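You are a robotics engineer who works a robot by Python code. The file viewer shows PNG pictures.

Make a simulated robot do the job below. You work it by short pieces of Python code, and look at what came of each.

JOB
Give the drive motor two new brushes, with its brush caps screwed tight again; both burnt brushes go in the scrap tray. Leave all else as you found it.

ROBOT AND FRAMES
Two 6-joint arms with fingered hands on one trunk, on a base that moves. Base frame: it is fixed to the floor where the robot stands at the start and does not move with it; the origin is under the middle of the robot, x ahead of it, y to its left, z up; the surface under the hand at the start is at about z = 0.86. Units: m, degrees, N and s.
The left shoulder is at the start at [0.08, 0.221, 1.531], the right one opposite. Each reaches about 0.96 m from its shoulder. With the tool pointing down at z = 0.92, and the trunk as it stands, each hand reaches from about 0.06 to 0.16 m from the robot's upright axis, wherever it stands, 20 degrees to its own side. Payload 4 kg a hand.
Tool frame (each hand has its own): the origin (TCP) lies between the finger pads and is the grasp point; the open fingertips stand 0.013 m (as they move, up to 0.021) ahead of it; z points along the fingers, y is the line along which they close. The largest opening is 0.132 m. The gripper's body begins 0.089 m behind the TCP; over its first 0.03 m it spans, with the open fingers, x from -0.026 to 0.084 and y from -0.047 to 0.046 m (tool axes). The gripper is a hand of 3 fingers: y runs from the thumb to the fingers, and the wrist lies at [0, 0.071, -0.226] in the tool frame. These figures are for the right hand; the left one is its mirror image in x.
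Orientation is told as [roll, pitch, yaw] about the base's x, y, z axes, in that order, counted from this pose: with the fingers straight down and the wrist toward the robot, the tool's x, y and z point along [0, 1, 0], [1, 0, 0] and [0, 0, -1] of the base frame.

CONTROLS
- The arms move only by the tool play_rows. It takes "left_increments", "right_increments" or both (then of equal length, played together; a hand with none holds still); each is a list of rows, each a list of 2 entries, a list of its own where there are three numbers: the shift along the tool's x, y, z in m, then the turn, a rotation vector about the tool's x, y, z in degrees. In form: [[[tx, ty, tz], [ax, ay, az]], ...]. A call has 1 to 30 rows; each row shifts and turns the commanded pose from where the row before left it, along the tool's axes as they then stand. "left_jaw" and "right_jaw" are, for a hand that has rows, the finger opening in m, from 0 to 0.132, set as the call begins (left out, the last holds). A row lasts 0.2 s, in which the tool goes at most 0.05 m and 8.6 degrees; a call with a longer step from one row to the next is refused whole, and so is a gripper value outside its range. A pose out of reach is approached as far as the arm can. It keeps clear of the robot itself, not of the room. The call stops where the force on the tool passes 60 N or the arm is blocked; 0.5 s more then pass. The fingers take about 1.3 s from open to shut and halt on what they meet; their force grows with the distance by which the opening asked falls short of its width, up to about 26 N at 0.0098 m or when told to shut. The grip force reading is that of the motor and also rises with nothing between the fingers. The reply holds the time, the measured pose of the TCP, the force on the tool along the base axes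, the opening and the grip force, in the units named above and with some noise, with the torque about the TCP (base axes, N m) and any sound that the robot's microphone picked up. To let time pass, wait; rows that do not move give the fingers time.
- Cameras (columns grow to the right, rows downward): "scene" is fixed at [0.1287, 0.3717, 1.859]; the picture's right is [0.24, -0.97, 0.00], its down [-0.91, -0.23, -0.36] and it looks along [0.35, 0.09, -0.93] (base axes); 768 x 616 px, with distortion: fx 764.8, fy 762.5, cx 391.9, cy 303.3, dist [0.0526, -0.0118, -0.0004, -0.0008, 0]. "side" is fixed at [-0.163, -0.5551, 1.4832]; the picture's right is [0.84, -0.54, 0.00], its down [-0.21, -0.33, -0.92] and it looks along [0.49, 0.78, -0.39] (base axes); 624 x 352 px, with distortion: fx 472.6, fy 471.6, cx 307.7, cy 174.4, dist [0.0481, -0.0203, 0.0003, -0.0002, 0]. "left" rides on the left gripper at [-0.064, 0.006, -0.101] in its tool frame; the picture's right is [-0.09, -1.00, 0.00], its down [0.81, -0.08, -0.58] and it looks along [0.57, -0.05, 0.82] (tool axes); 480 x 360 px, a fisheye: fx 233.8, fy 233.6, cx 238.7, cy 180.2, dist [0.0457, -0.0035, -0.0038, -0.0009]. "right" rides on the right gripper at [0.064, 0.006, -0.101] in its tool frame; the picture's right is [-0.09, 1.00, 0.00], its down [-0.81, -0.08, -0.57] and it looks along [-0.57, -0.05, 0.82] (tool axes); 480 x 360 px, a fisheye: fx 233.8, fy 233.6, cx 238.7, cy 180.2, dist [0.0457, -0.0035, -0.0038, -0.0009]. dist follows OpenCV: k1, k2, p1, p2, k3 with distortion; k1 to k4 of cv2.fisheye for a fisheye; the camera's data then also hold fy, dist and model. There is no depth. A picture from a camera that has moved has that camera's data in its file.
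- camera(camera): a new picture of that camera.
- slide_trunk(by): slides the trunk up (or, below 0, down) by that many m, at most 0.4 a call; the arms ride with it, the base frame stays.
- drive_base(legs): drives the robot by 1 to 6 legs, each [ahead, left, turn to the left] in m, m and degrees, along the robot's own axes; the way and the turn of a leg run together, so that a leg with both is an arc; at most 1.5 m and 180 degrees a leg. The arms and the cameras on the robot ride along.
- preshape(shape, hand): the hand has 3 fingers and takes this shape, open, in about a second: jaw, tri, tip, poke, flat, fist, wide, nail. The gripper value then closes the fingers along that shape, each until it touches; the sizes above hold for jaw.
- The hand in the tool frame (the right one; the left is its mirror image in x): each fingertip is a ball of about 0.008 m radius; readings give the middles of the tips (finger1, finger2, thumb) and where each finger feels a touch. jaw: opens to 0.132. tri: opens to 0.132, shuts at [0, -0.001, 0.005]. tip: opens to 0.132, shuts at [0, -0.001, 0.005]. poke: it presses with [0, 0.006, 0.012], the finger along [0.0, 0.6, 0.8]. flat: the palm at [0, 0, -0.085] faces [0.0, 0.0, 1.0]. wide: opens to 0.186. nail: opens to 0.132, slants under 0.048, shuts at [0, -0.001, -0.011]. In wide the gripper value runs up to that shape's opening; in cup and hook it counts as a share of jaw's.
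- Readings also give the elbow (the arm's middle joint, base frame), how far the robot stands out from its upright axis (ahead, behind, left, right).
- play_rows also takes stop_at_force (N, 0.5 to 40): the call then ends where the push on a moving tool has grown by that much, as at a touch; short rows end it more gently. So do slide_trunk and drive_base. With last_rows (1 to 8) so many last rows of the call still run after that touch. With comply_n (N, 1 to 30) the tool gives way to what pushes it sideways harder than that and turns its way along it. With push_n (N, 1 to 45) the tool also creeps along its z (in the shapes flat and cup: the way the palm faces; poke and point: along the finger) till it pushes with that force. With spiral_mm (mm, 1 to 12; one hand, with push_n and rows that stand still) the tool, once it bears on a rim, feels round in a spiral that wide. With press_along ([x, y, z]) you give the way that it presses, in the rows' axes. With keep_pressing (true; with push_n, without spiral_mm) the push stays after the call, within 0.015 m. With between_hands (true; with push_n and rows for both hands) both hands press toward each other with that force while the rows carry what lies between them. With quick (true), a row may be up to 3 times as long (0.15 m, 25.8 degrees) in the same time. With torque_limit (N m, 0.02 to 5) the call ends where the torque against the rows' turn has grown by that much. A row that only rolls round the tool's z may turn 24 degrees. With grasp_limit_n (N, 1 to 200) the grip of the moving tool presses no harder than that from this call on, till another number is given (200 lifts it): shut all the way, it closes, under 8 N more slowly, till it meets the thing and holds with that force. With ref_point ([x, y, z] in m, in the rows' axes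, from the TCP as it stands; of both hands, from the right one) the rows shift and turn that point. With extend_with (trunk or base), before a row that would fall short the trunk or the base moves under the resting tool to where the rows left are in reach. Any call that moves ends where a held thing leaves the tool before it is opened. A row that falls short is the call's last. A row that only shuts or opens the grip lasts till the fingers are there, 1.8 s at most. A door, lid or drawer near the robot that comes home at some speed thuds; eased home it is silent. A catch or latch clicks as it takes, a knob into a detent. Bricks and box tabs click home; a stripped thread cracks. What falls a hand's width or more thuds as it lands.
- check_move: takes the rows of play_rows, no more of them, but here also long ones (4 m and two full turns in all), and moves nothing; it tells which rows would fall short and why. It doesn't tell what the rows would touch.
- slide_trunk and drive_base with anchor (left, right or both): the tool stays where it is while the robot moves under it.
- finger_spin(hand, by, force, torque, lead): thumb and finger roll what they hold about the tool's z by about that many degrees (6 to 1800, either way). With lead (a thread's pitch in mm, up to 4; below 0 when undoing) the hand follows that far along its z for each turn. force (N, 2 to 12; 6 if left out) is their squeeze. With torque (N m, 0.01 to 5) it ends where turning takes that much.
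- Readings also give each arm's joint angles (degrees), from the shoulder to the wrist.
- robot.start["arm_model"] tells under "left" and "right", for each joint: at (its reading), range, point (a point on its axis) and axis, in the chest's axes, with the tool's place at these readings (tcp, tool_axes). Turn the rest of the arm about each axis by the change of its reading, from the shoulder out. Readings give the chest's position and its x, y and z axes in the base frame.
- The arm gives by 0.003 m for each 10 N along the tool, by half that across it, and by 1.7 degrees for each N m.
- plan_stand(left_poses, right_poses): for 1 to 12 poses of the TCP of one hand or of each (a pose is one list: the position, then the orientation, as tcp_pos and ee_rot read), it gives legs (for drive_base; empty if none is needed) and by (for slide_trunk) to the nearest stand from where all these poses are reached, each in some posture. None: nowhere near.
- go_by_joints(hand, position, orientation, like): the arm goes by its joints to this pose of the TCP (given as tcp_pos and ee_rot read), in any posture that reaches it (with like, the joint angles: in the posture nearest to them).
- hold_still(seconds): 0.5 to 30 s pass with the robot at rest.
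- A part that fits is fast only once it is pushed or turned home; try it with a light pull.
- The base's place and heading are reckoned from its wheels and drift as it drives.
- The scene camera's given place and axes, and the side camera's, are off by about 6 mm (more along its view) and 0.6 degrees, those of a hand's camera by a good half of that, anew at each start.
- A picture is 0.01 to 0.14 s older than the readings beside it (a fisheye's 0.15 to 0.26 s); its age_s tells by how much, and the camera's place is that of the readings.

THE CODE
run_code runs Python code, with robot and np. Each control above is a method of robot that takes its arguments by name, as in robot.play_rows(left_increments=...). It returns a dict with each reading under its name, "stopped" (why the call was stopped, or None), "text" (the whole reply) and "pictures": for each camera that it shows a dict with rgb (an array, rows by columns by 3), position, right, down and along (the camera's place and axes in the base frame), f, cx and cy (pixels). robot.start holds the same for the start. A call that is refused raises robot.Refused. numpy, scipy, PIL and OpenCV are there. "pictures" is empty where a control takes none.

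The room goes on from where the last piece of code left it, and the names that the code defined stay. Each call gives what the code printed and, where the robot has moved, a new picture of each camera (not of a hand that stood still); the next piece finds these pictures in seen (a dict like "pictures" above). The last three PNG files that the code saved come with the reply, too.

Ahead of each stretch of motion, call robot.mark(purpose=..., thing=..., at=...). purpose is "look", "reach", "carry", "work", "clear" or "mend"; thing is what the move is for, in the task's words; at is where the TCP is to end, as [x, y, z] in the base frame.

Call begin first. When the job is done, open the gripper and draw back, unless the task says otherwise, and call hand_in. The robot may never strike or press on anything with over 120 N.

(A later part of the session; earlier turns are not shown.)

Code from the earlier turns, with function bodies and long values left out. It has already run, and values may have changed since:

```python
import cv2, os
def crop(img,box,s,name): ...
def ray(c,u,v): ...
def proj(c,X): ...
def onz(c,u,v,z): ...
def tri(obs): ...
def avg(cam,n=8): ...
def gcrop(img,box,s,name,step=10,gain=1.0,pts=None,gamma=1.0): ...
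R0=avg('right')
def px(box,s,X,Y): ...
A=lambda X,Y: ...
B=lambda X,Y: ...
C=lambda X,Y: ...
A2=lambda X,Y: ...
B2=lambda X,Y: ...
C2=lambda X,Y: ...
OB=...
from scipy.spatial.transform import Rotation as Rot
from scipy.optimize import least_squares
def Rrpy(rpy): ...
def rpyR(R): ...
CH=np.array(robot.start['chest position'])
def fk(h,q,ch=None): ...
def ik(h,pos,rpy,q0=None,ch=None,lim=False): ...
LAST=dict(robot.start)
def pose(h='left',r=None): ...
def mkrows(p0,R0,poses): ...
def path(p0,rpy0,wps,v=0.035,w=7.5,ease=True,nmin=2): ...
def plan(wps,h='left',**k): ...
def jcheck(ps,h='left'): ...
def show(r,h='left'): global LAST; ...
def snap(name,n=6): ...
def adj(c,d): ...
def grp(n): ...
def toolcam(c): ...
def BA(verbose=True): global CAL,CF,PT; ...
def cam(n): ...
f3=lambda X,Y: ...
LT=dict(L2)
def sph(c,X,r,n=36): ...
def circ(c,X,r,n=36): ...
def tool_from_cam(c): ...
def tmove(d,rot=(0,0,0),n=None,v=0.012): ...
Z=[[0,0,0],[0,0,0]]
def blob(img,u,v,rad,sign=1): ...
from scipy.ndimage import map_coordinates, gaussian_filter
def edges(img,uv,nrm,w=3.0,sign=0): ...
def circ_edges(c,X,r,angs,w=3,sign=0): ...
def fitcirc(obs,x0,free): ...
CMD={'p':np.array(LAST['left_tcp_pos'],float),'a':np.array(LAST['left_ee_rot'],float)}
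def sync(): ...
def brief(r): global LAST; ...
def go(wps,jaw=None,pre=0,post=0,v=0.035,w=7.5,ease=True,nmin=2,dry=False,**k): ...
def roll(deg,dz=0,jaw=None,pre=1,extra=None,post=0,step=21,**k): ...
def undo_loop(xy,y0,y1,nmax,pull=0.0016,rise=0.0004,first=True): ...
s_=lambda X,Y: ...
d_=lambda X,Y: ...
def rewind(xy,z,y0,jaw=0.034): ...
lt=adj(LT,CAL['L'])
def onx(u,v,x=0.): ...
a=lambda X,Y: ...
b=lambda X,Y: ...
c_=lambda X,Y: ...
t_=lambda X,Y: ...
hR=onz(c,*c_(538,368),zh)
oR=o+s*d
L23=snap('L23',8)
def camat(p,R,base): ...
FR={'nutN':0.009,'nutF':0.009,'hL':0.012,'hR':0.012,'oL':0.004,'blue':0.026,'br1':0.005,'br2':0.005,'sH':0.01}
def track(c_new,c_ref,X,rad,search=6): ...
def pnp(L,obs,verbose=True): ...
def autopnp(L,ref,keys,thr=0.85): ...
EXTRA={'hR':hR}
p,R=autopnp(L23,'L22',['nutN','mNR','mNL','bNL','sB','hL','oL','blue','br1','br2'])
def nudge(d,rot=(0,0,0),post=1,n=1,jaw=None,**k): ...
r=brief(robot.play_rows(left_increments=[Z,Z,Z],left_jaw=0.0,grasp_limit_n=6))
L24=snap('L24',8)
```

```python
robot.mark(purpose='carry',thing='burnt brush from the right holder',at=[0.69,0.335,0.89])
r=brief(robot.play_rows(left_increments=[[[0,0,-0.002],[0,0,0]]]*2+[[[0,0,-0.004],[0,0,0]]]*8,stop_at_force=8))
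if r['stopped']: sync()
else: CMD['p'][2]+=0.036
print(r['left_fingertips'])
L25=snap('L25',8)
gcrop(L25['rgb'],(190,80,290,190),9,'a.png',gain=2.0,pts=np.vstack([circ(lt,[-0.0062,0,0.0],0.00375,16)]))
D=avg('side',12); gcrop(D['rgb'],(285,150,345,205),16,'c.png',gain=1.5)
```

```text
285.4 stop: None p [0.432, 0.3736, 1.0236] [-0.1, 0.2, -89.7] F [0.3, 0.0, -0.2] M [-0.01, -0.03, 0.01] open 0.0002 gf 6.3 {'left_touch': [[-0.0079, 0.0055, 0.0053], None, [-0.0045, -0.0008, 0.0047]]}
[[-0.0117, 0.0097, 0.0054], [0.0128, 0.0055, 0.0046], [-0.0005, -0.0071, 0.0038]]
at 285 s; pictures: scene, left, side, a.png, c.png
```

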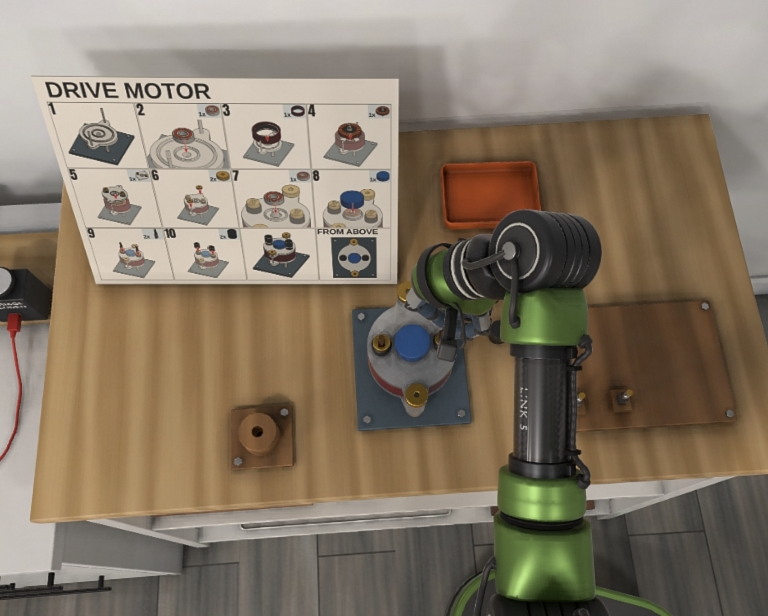

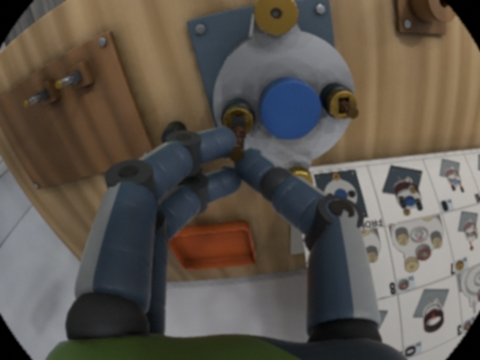

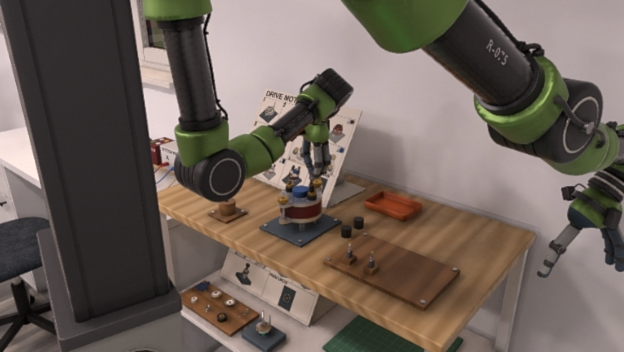

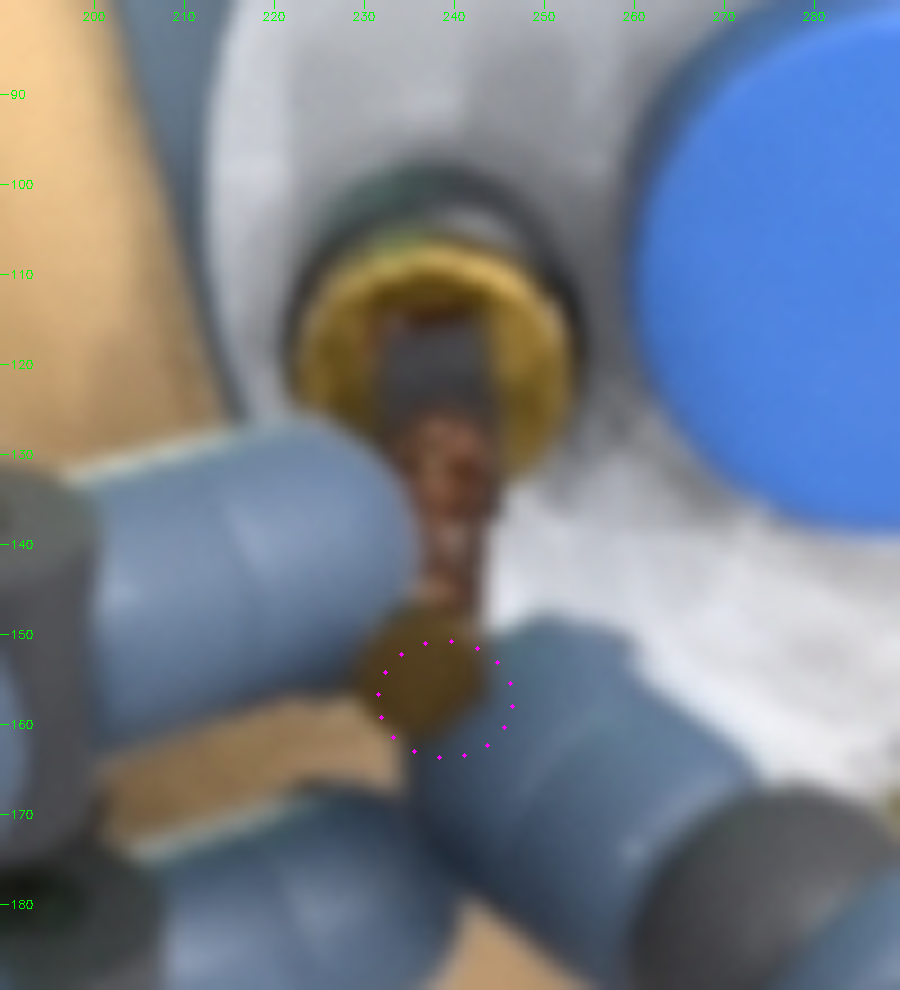

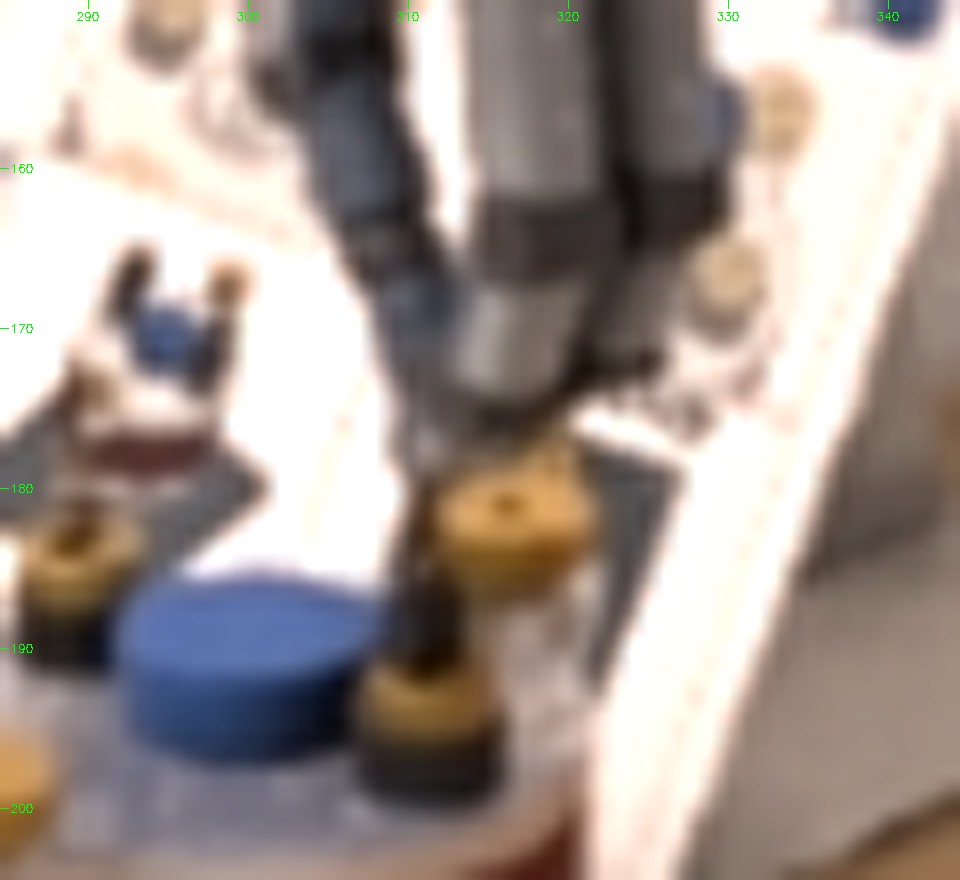

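```python
Rt=Rot.from_euler('z',17.5,degrees=True).as_matrix()@Rot.from_euler('y',-32,degrees=True).as_matrix()@Rrpy([0,0,-90])
aT=rpyR(Rt); print(aT)
FW=np.array([0.9538,0.3004,0]); LF=np.array([-0.3004,0.9538,0]); TC=np.array([0.697,0.355,0.860])
def traypose(side):
    foot=TC+0.018*FW+side*LF+[0,0,0.004]; return foot-Rt@np.array([-0.007,0,0.049])
pT=traypose(-0.022); print(pT)
wps=[(CMD['p']+[0.002,0,0.014],[0,0,-90]),([0.52,0.355,1.03],[aT[0]*.3,0,-86]),([0.665,0.335,0.965],[aT[0]*.85,aT[1],-76]),(pT,aT)]
go(wps,v=0.028,dry=True)
```

```text
[ 32.    0.  -72.5]
[0.7017 0.3334 0.9093]
[0.4344 0.3737 1.035 ] [  0.   0. -90.] [  13.4   -0.4    0.   114.6  -39.5 -100.3 -115.6] 0.0
[0.4424 0.3725 1.0371] [  1.   0. -90.] [  13.     0.5    0.   113.9  -39.5 -100.4 -114.9] 0.0
[0.4683 0.3664 1.0352] [  3.  -0. -89.] [  11.5    2.5    0.   111.3  -39.3  -99.4 -110.6] 0.0
[0.5008 0.3589 1.0323] [  7.   0. -87.] [   9.7    4.9    0.   107.7  -39.2  -97.6 -104.8] 0.0
[0.5286 0.3535 1.0286] [ 11.   0. -86.] [  8.4   6.9   0.  104.2 -39.4 -95.7 -99.6] 0.0
[0.5549 0.3492 1.0224] [ 14.   0. -84.] [  7.2   8.9   0.  100.2 -39.8 -93.4 -94.3] 0.0
[0.5814 0.345  1.0134] [ 17.   0. -82.] [  6.   10.9   0.   95.5 -40.5 -90.7 -88.4] 0.0
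[0.6073 0.3412 1.002 ] [ 20.   0. -80.] [  4.9  13.    0.   90.1 -41.5 -87.7 -82.1] 0.0
[0.6315 0.3381 0.9889] [ 23.   0. -79.] [  3.9  15.2   0.   84.2 -42.8 -84.5 -75.6] 0.0
[0.6533 0.3358 0.9744] [ 26.   0. -77.] [  3.   17.5   0.   77.8 -44.3 -81.3 -69.1] 0.0
[0.6716 0.3346 0.9585] [ 28.   0. -75.] [  2.3  19.9   0.   71.  -46.1 -78.1 -62.7] 0.0
[0.6872 0.3338 0.937 ] [ 30.   0. -74.] [  1.7  22.6   0.   62.6 -48.1 -74.5 -55.5] 0.0
[0.6974 0.3334 0.9183] [ 31.   0. -73.] [  1.4  25.2   0.   54.9 -50.1 -71.3 -49.4] 0.0
[0.7017 0.3334 0.9093] [ 32.   0. -72.] [  1.2  26.6   0.   50.8 -51.2 -69.8 -46.4] 0.0
14 every row is in reach
left fingertips at the last pose, as now bent (base frame): [[0.698, 0.322, 0.9], [0.715, 0.333, 0.914], [0.702, 0.342, 0.907]]
at 285 s; pictures: scene, side
```

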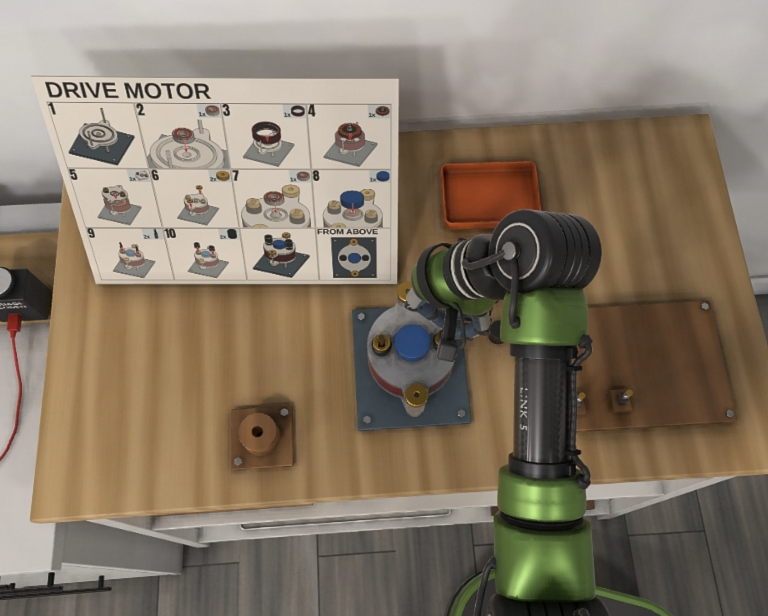

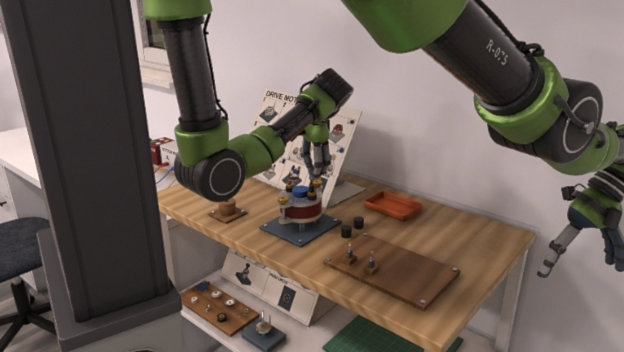

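```python
wps=[(CMD['p']+[0,0,0.008],[0,0,-90]),(CMD['p']+[0.002,0,0.016],[0,0,-90])]+wps[1:]
r=go(wps,v=0.028)
L26=snap('L26',6)
gcrop(L26['rgb'],(120,40,360,240),5,'a.png',gain=1.5)
D=avg('side',8); gcrop(D['rgb'],(355,175,435,230),14,'c.png',gain=1.5)
```

```text
288.9 stop: None p [0.7001, 0.3322, 0.91] [32.2, -0.1, -72.2] F [-0.6, -0.4, 1.1] M [-0.01, 0.0, -0.03] open 0.0002 gf 6.1 {'left_touch': [[-0.009, 0.0042, 0.0054], None, [-0.0048, -0.0018, 0.0049]]}
at 289 s; pictures: scene, left, side, a.png, c.png
```

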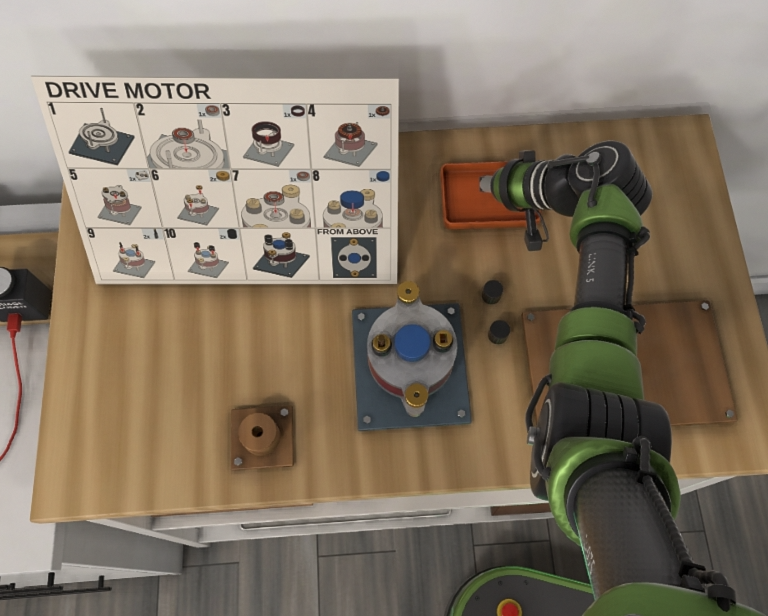

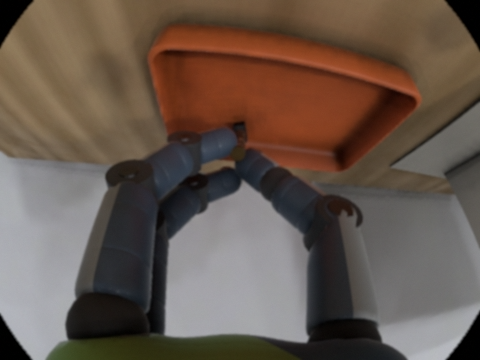

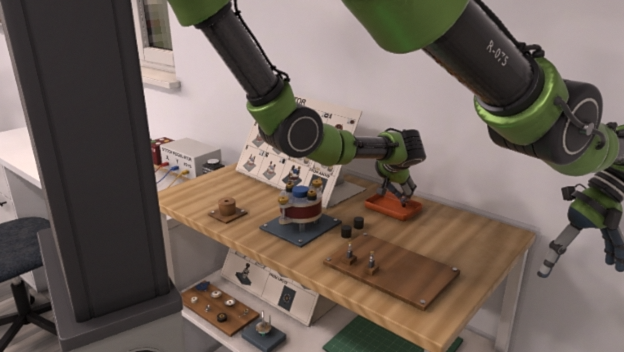

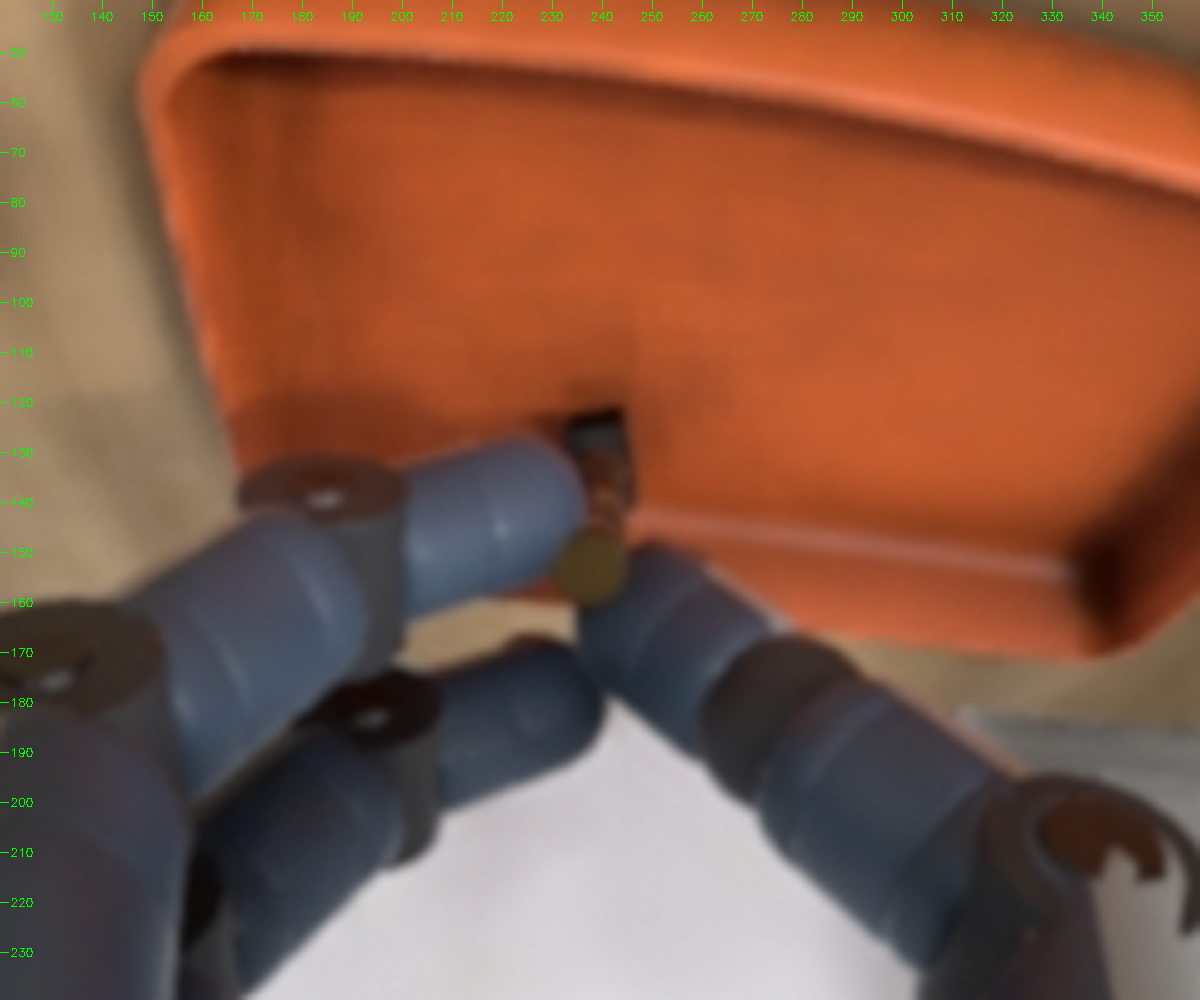

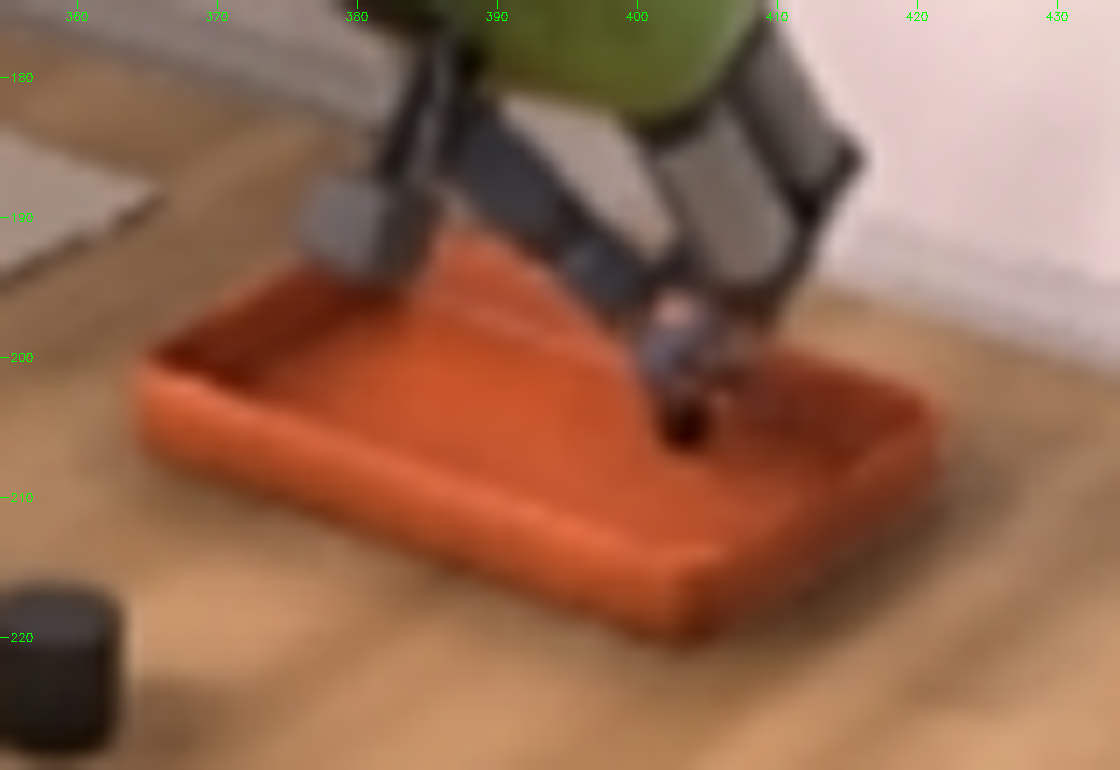

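```python
cR=cam('R0'); c22=cam('L22'); cS=cam('S0')
def vert(c,uv,xy):
    o,d=ray(c,*uv); s=((np.array(xy)-o[:2])@d[:2])/(d[:2]@d[:2]); X=o+s*d; return X[2],np.linalg.norm(X[:2]-xy)
b1=PT['br1'][:2]; b2=PT['br2'][:2]
# socket's far-left top corner, in the right and the scene camera
for nm,u,v in [('s1 FL',C(424,203),A2(275,566)),('s1 FR',C(508,362),A2(367,560)),('s1 NR',C(358,493),A2(379,668)),('s2 FL',C(657,628),A2(502,550)),('s2 FR',C(757,797),A2(595,545)),('s2 NR',C(607,903),A2(611,652))]:
    X,e=tri([(cR,*u),(cS,*v)]); b=PT['br'+nm[1]]; print(nm,X,e,(X-b)@FW,(X-b)@LF)
def box(b,hx,hy,z): return np.array([[*(b+sx*hx*FW[:2]+sy*hy*LF[:2]),z] for sx in(-1,1) for sy in (-1,1)])
pts=np.vstack([proj(cR,box(b,0.006,0.004,z)) for b in (b1,b2) for z in (0.880,0.894)])
gcrop(R0['rgb'],(30,15,125,120),11,'a.png',gain=1.6,pts=pts)
for dz in [0,0.03,0.05]:
    for p in [[*b1,.895],[*b1,.945],[*b2,.895],[*b2,.915],[*b2,.945]]:
        print(dz,np.array(p),*ik('left',np.array(p),[0,0,-72.5],ch=CH+[0,0,dz]))
    print('tray',*ik('left',traypose(0.022),aT,q0=LAST['left_joint angles'],ch=CH+[0,0,dz]))
```

```text
s1 FL [0.4206 0.2034 0.881 ] [0.0001, 0.0001] 0.013168819284041908 0.011011228882579575
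s1 FR [0.4278 0.181  0.882 ] [0.0006, 0.0006] 0.013302232526205562 -0.01245222851693581
s1 NR [0.4004 0.1732 0.8803] [0.0003, 0.0003] -0.015182263909598693 -0.011736085730220492
s2 FL [0.4387 0.1466 0.8819] [0.0001, 0.0001] 0.013589727396831432 0.011434306539641727
s2 FR [0.4458 0.1238 0.8823] [0.0004, 0.0004] 0.013451172712854367 -0.012355337497982385
s2 NR [0.419  0.1152 0.8802] [0.0001, 0.0001] -0.014696709093649389 -0.012526123649015458
0 [0.4114 0.1889 0.895 ] [ -15.6   -2.1    0.    92.7  -35.2 -111.1  -63.8] 0.0
0 [0.4114 0.1889 0.945 ] [ -15.6   -2.3    0.   101.3  -37.5 -117.8  -69.2] 0.0
0 [0.4292 0.1316 0.895 ] [ -22.8    3.5    0.    86.5  -32.6 -114.5  -56.9] 0.0
0 [0.4292 0.1316 0.915 ] [ -22.8    3.2    0.    90.1  -33.5 -117.3  -59. ] 0.0
0 [0.4292 0.1316 0.945 ] [ -22.8    3.2    0.    95.1  -35.1 -121.5  -62.2] 0.0
tray [  5.7  24.7   0.   53.7 -50.7 -67.  -50.2] 0.0
0.03 [0.4114 0.1889 0.895 ] [ -15.6   -1.4    0.    86.9  -34.2 -106.9  -60.7] 0.0
0.03 [0.4114 0.1889 0.945 ] [ -15.6   -2.3    0.    96.3  -36.  -113.8  -65.9] 0.0
0.03 [0.4292 0.1316 0.895 ] [ -22.8    4.2    0.    80.5  -31.5 -110.1  -53.9] 0.0
0.03 [0.4292 0.1316 0.915 ] [ -22.8    3.7    0.    84.5  -32.2 -113.1  -55.9] 0.0
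0.03 [0.4292 0.1316 0.945 ] [ -22.8    3.2    0.    90.1  -33.5 -117.3  -59. ] 0.0
tray [  5.7  27.5   0.   43.8 -53.3 -62.6 -44. ] 0.0
0.05 [0.4114 0.1889 0.895 ] [ -15.6   -0.7    0.    82.8  -33.7 -104.   -58.7] 0.0
0.05 [0.4114 0.1889 0.945 ] [ -15.6   -2.1    0.    92.7  -35.2 -111.1  -63.8] 0.0
0.05 [0.4292 0.1316 0.895 ] [ -22.8    5.     0.    76.2  -30.8 -107.   -52. ] 0.0
0.05 [0.4292 0.1316 0.915 ] [ -22.8    4.2    0.    80.5  -31.5 -110.1  -53.9] 0.0
0.05 [0.4292 0.1316 0.945 ] [ -22.8    3.5    0.    86.5  -32.6 -114.5  -56.9] 0.0
tray [  5.7  30.7   0.   34.7 -56.1 -59.1 -38.4] 0.0
at 289 s; pictures: a.png
```

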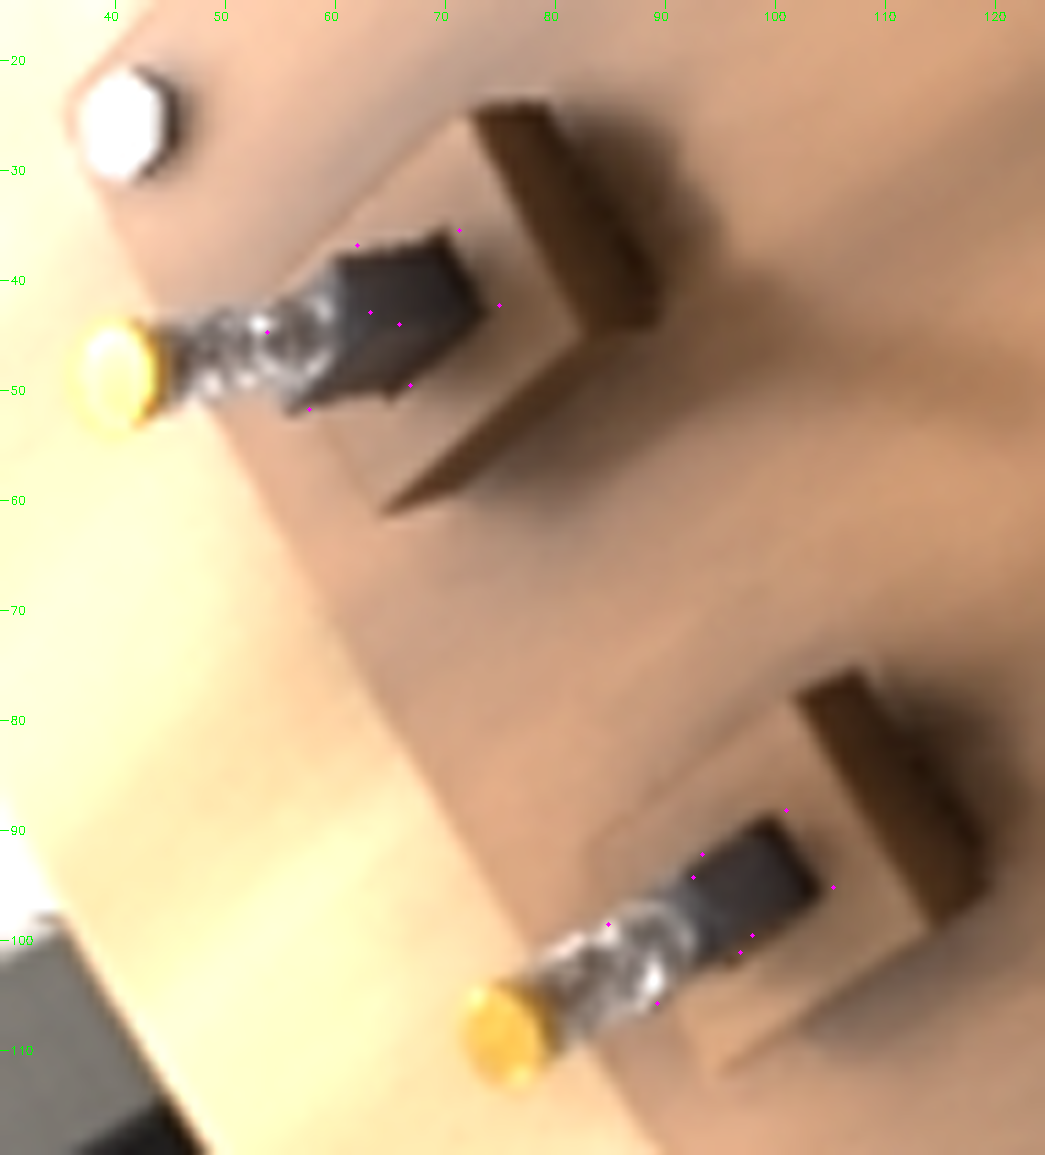

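```python
robot.mark(purpose='clear',thing='burnt brush from the right holder',at=[0.70,0.333,0.96])
r=brief(robot.play_rows(left_increments=[Z,Z],left_jaw=0.02))
r=brief(robot.slide_trunk(by=0.05)); CMD['p'][2]+=0.05; print(r['chest position'],r['trunk travel left (down, up)'])
L27=snap('L27',4)
robot.mark(purpose='reach',thing='first new brush',at=[0.411,0.189,0.896])
wps=[([0.60,0.285,0.975],[18,0,-72.5]),([0.46,0.205,0.965],[2,0,-72.5]),([0.4112,0.1889,0.942],[0,0,-72.5])]
r=go(wps,v=0.035,post=2)
L28=snap('L28',10)
gcrop(L27['rgb'],(120,0,360,200),4,'b.png',gain=1.5)
gcrop(L28['rgb'],(0,0,480,360),3,'a.png',step=20,gain=1.3,pts=proj(camat(*pose(),L28),np.array(list(PT.values()))))
gcrop(L28['rgb'],(195,80,285,170),11,'c.png',gain=1.6)
```

```text
290.9 stop: None p [0.7006, 0.3324, 0.9102] [32.2, -0.1, -72.3] F [0.0, -0.5, 1.0] M [-0.01, 0.0, 0.03] open 0.0194 gf 0.0 {'left_mean force': [-0.2, -0.09, 0.19]}
292.2 stop: None p [0.7013, 0.3336, 0.9593] [32.1, -0.1, -72.3] F [0.0, -1.1, -0.3] M [0.01, -0.03, 0.0] open 0.0194 gf 0.0 {}
[0.0052, 0.0004, 1.5791] [-0.833, 0.007]
295.0 stop: None p [0.4102, 0.1879, 0.9415] [0.0, -0.2, -72.1] F [1.3, 0.1, 0.8] M [0.01, -0.01, 0.02] open 0.0194 gf 0.1 {'left_mean force': [-0.2, -0.16, -0.29]}
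at 295 s; pictures: scene, right, left, side, b.png, a.png, c.png
```

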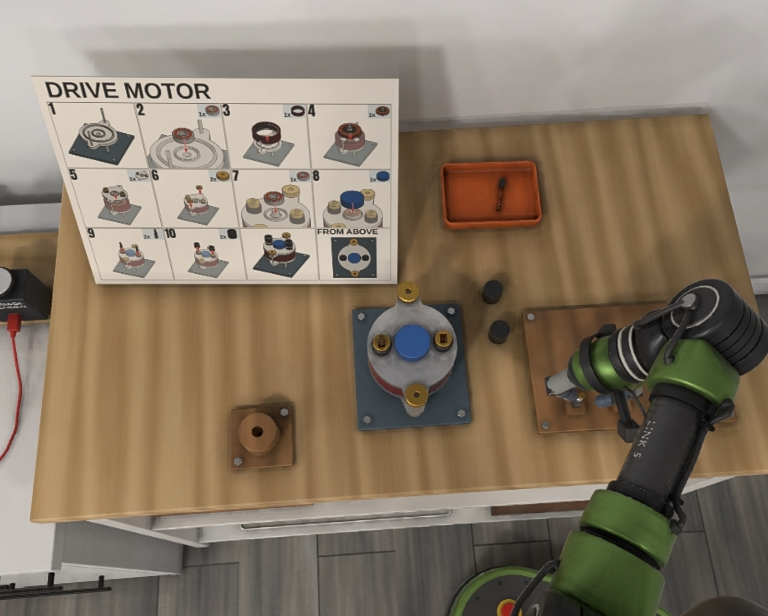

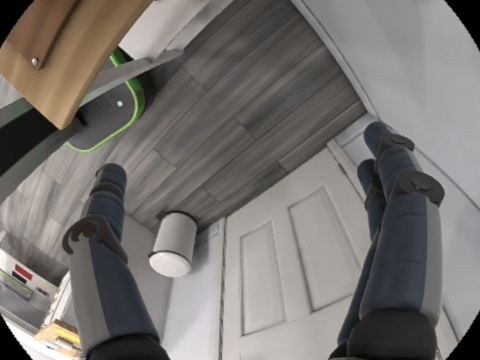

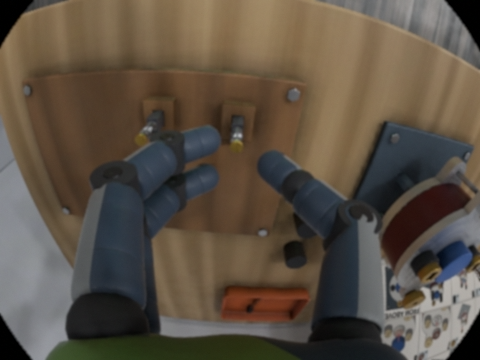

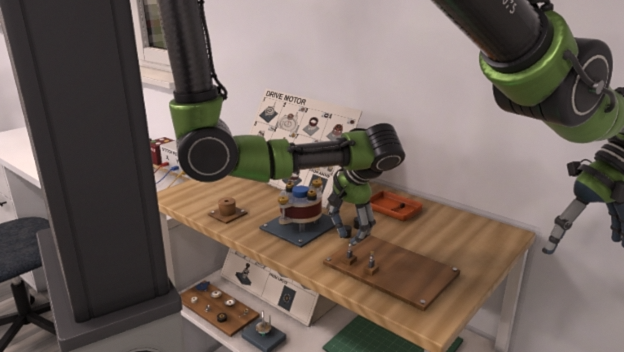

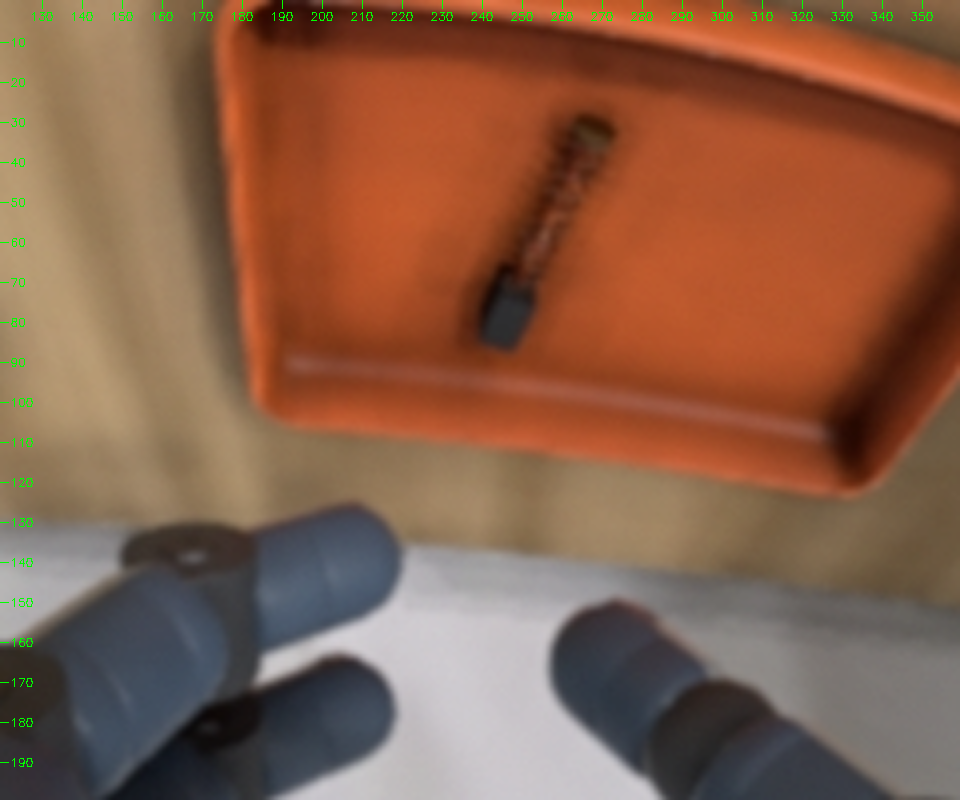

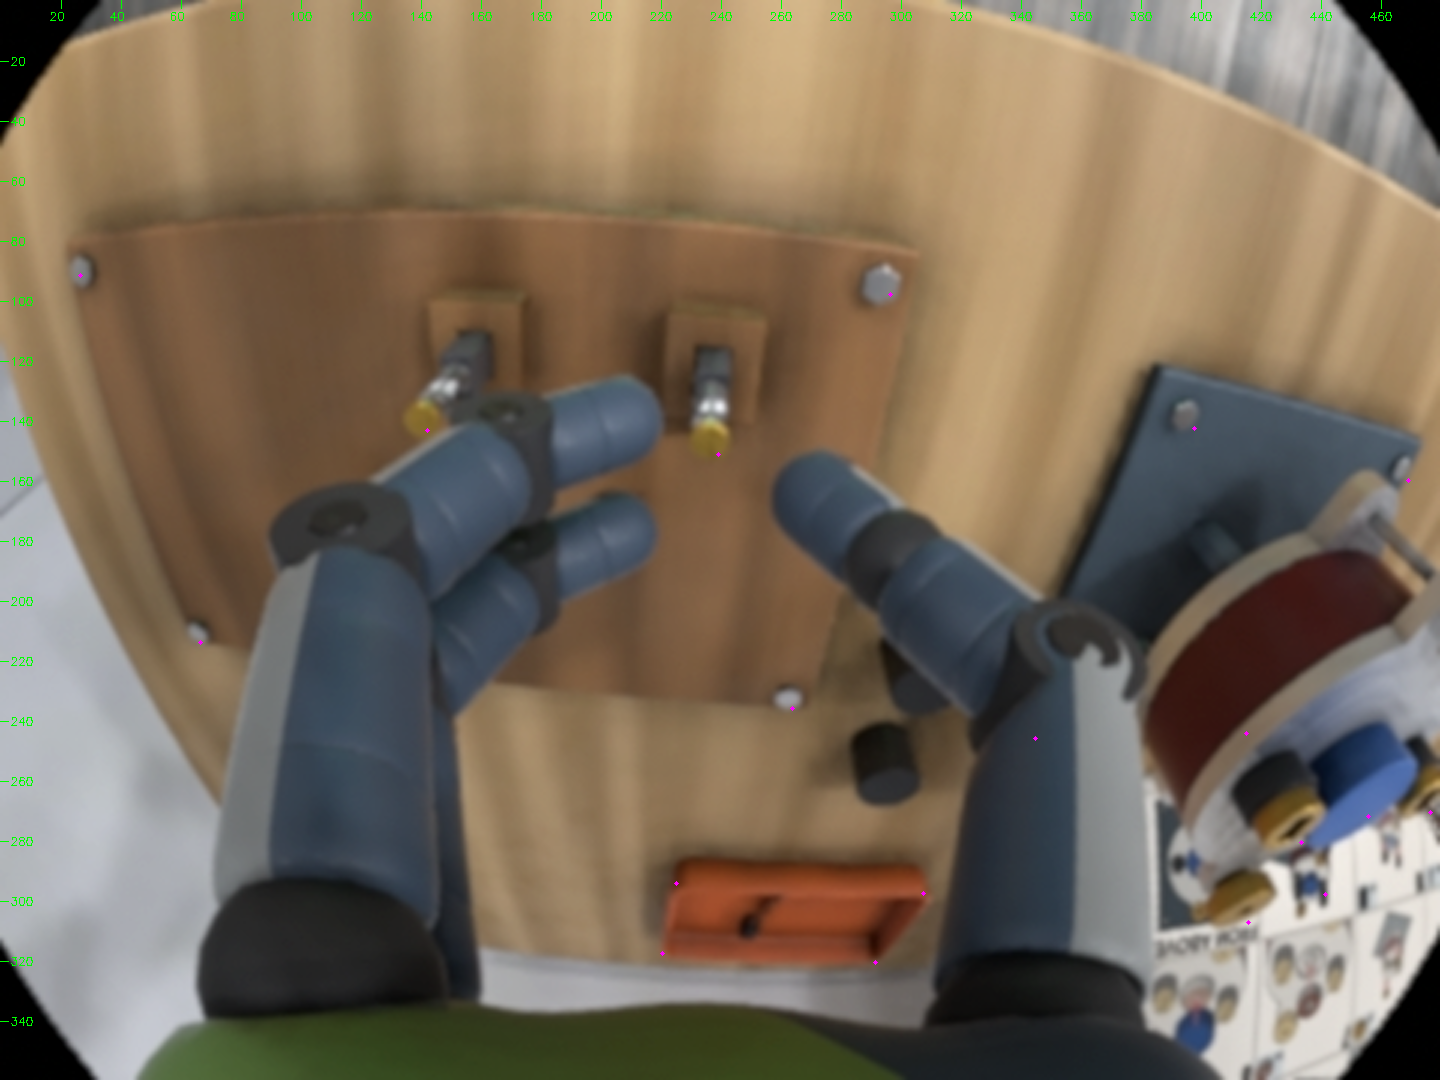

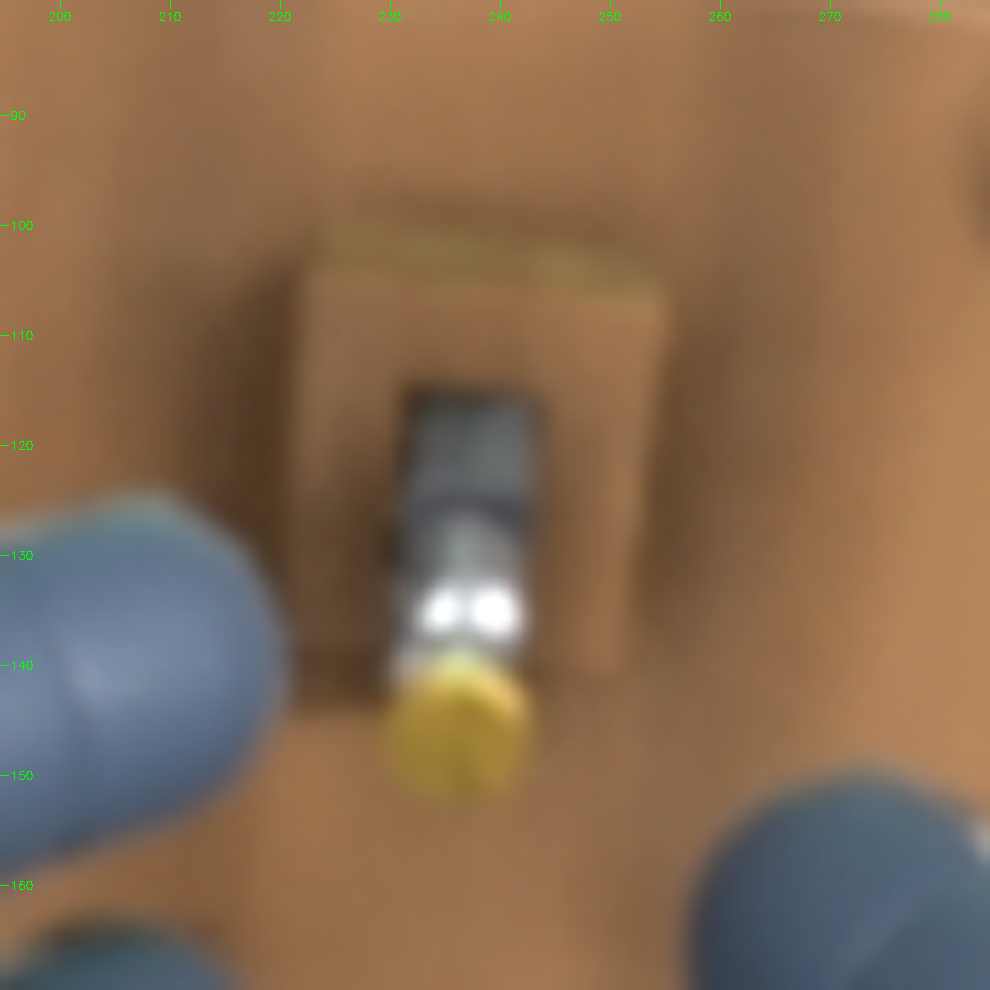

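```python
c_=lambda X,Y:px((195,80),11,X,Y)
im=L28['rgb']
ob=dict(bNL=blob(im,293.4,94.5,9),bNR=blob(im,26.8,90,7),bFR=blob(im,65.6,210.8,5),bFL=blob(im,262,232.5,6.5),mNR=blob(im,394.7,138.3,6.5),br1=c_(458,740),br2=f3(422,420),nutF=f3(1245,905),mNL=f3(1404,470))
print({k:np.round(v,1) for k,v in ob.items()})
del ob['nutF']
for k,v in ob.items(): OB[k]['L28']=v
BA(); PT.update(EXTRA)
c=cam('L28'); p,R=tool_from_cam(c); print(p,rpyR(R),L28['r']['left_tcp_pos'],L28['r']['left_ee_rot'],CMD)
print('br1 in tool',R.T@(PT['br1']-p))
b1=PT['br1'][:2]
pts=np.vstack([proj(c,box(b1,0.006,0.004,z)) for z in (0.8815,0.896)]+[proj(c,box(b1,0.014,0.012,0.8815))])
gcrop(L28['rgb'],(205,90,275,160),14,'c.png',gain=1.6,pts=pts)
```

```text
{'bNL': array([294. ,  93.8]), 'bNR': array([23.6, 90.2]), 'bFR': array([ 65.2, 211.1]), 'bFL': array([262.3, 232.7]), 'mNR': array([395.4, 135.1]), 'br1': array([236.1, 146.8]), 'br2': array([140.2, 139.5]), 'nutF': array([414.5, 301.2]), 'mNL': array([467.5, 156.2])}
S0 {'nutF': [0.1, -0.5], 'nutN': [-0.0, -0.5], 'capR': [0.5, 0.3]}
D0 {}
L1 {}
L14 {}
L2 {}
L22 {'tFR': [0.5, 0.1]}
L28 {'mNL': [0.1, -0.5], 'mNR': [-0.0, 2.6], 'bNR': [0.8, -0.2]}
L3 {}
L6 {}
R0 {}
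cost 53.86090647472972
S [ 0.0011  0.0003 -0.0042 -0.0058  0.0074  0.0043] +- [0.0022 0.0024 0.0029 0.0025 0.0023 0.002 ]
D [-0.0034  0.0006  0.0013 -0.0007 -0.0051 -0.0009] +- [0.0032 0.0029 0.0043 0.0024 0.0026 0.0024]
R [ 0.0001 -0.0007  0.0052 -0.0015 -0.0003  0.0024] +- [0.0016 0.0015 0.0016 0.0031 0.0035 0.0029]
L [ 0.0005  0.0008 -0.0007 -0.0017  0.0004 -0.0022] +- [0.0003 0.0003 0.0005 0.0019 0.0019 0.0018]
nutF [0.4793 0.4296 0.9674] +- [0.0009 0.0006 0.0009]
nutN [0.3511 0.3894 0.9671] +- [0.0006 0.0006 0.0009]
capL [0.4039 0.4458 0.99  ] +- [0.0007 0.0006 0.001 ]
capR [0.4265 0.3726 0.9903] +- [0.0007 0.0006 0.0009]
blue [0.4142 0.4096 0.9688] +- [0.0007 0.0006 0.0011]
mNL [0.3273 0.4473 0.8696] +- [0.0007 0.0007 0.0011]
mNR [0.3644 0.3283 0.8692] +- [0.0007 0.0007 0.0011]
mFR [0.5027 0.3716 0.8694] +- [0.0009 0.0007 0.0012]
bNL [0.375  0.2188 0.8731] +- [0.0007 0.0008 0.0011]
bFL [0.5181 0.2634 0.8732] +- [0.0009 0.0008 0.0011]
bNR [ 0.4474 -0.0108  0.8734] +- [0.0011 0.0015 0.0012]
bFR [0.5907 0.0352 0.873 ] +- [0.0014 0.0015 0.0012]
br1 [0.4114 0.1881 0.9197] +- [0.0007 0.0009 0.001 ]
br2 [0.4291 0.1309 0.9195] +- [0.0008 0.001  0.001 ]
mFL [0.4651 0.4906 0.8694] +- [0.0009 0.0008 0.0012]
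sH [0.2734 0.5748 0.9024] +- [0.0008 0.001  0.0013]
sB [0.3114 0.5554 0.8694] +- [0.0007 0.001  0.0013]
hL [0.403  0.4455 0.9727] +- [0.0007 0.0007 0.0011]
oL [0.4036 0.4458 0.9876] +- [0.0007 0.0007 0.0012]
tFL [0.7237 0.4325 0.8738] +- [0.0022 0.001  0.0023]
tFR [0.7609 0.3011 0.8721] +- [0.0024 0.0011 0.0023]
tNR [0.6728 0.2767 0.8677] +- [0.002  0.0011 0.0023]
tNL [0.635  0.4072 0.8697] +- [0.0019 0.0009 0.0024]
[0.4113 0.1892 0.9427] [  0.156    0.0069 -72.3114] [0.4102, 0.1879, 0.9415] [0.0, -0.2, -72.1] {'p': array([0.4112, 0.1889, 0.942 ]), 'a': array([  0. ,   0. , -72.5])}
br1 in tool [-0.0004  0.0011  0.0229]
at 295 s; pictures: c.png
```

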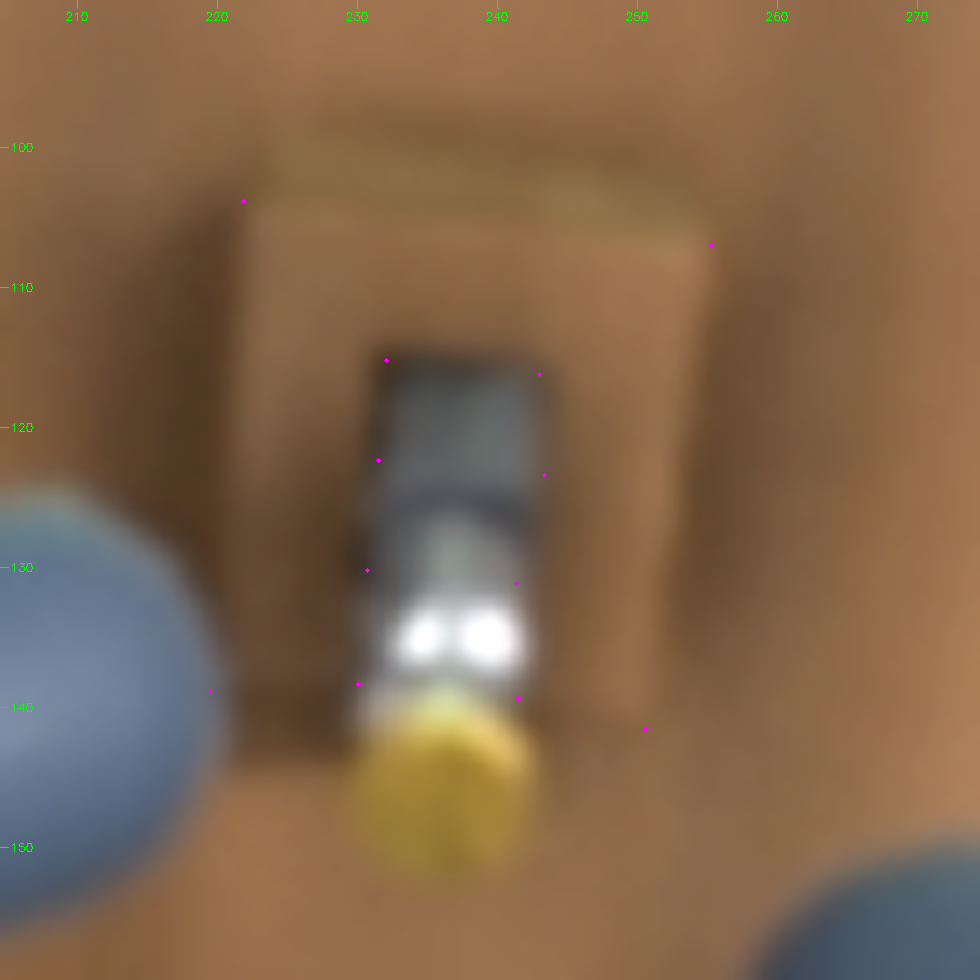

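```python
OB['mNR']['L28']=(394.7,138.3); OB['bNR']['L28']=(26.6,90.0)
BA(False); PT.update(EXTRA)
c=cam('L28'); p,R=tool_from_cam(c); print(p,rpyR(R),'br1 in tool',R.T@(PT['br1']-p),PT['br1'],PT['hL'],CAL['L'])
lt=adj(LT,CAL['L'])
r=go([([0.4111,0.1890,0.8975],[0,0,-72.6])],v=0.010,post=2,jaw=0.016)
L29=snap('L29',10)
p,R=autopnp(L29,'L28',['bNL','bNR','bFR','bFL','mNR','mNL'],thr=0.7)
b1=PT['br1'][:2]; print('block top in tool',R.T@(np.r_[b1,0.897]-p),'socket',R.T@(np.r_[b1,0.8815]-p))
c=L29['cam']
pts=np.vstack([proj(c,box(b1,0.006,0.004,z)) for z in (0.8815,0.897)]+[proj(c,box(b1,0.014,0.012,0.8815)),circ(c,PT['br1'],.00375,12)])
gcrop(L29['rgb'],(190,110,290,215),10,'c.png',gain=1.6,pts=pts)
print(r['left_fingertips'])
```

```text
[0.4109 0.189  0.9434] [  0.0363  -0.1152 -72.292 ] br1 in tool [0.0001 0.0011 0.0239] [0.4114 0.188  0.9195] [0.403  0.4455 0.9726] [ 0.0005  0.001  -0.0007  0.0001  0.0003 -0.0028]
296.9 stop: None p [0.4102, 0.1886, 0.898] [-0.1, -0.2, -72.1] F [0.9, 0.0, -0.5] M [0.03, 0.02, -0.03] open 0.0148 gf 0.0 {'left_mean force': [-0.53, -0.47, -0.2]}
pnp [0.4097 0.1891 0.8984] [ -0.1   -0.34 -72.33] read [0.4102 0.1886 0.898 ] res {'bNL': [0.1, 0.2], 'bFR': [-0.2, -0.1], 'bFL': [0.1, -0.0], 'mNR': [-0.1, -0.1]}
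block top in tool [0.0013 0.0016 0.0014] socket [0.0013 0.0015 0.0169]
[[-0.0123, 0.0158, 0.0051], [0.0122, 0.0158, 0.0057], [0.0001, -0.017, 0.0039]]
at 297 s; pictures: scene, left, side, c.png
```

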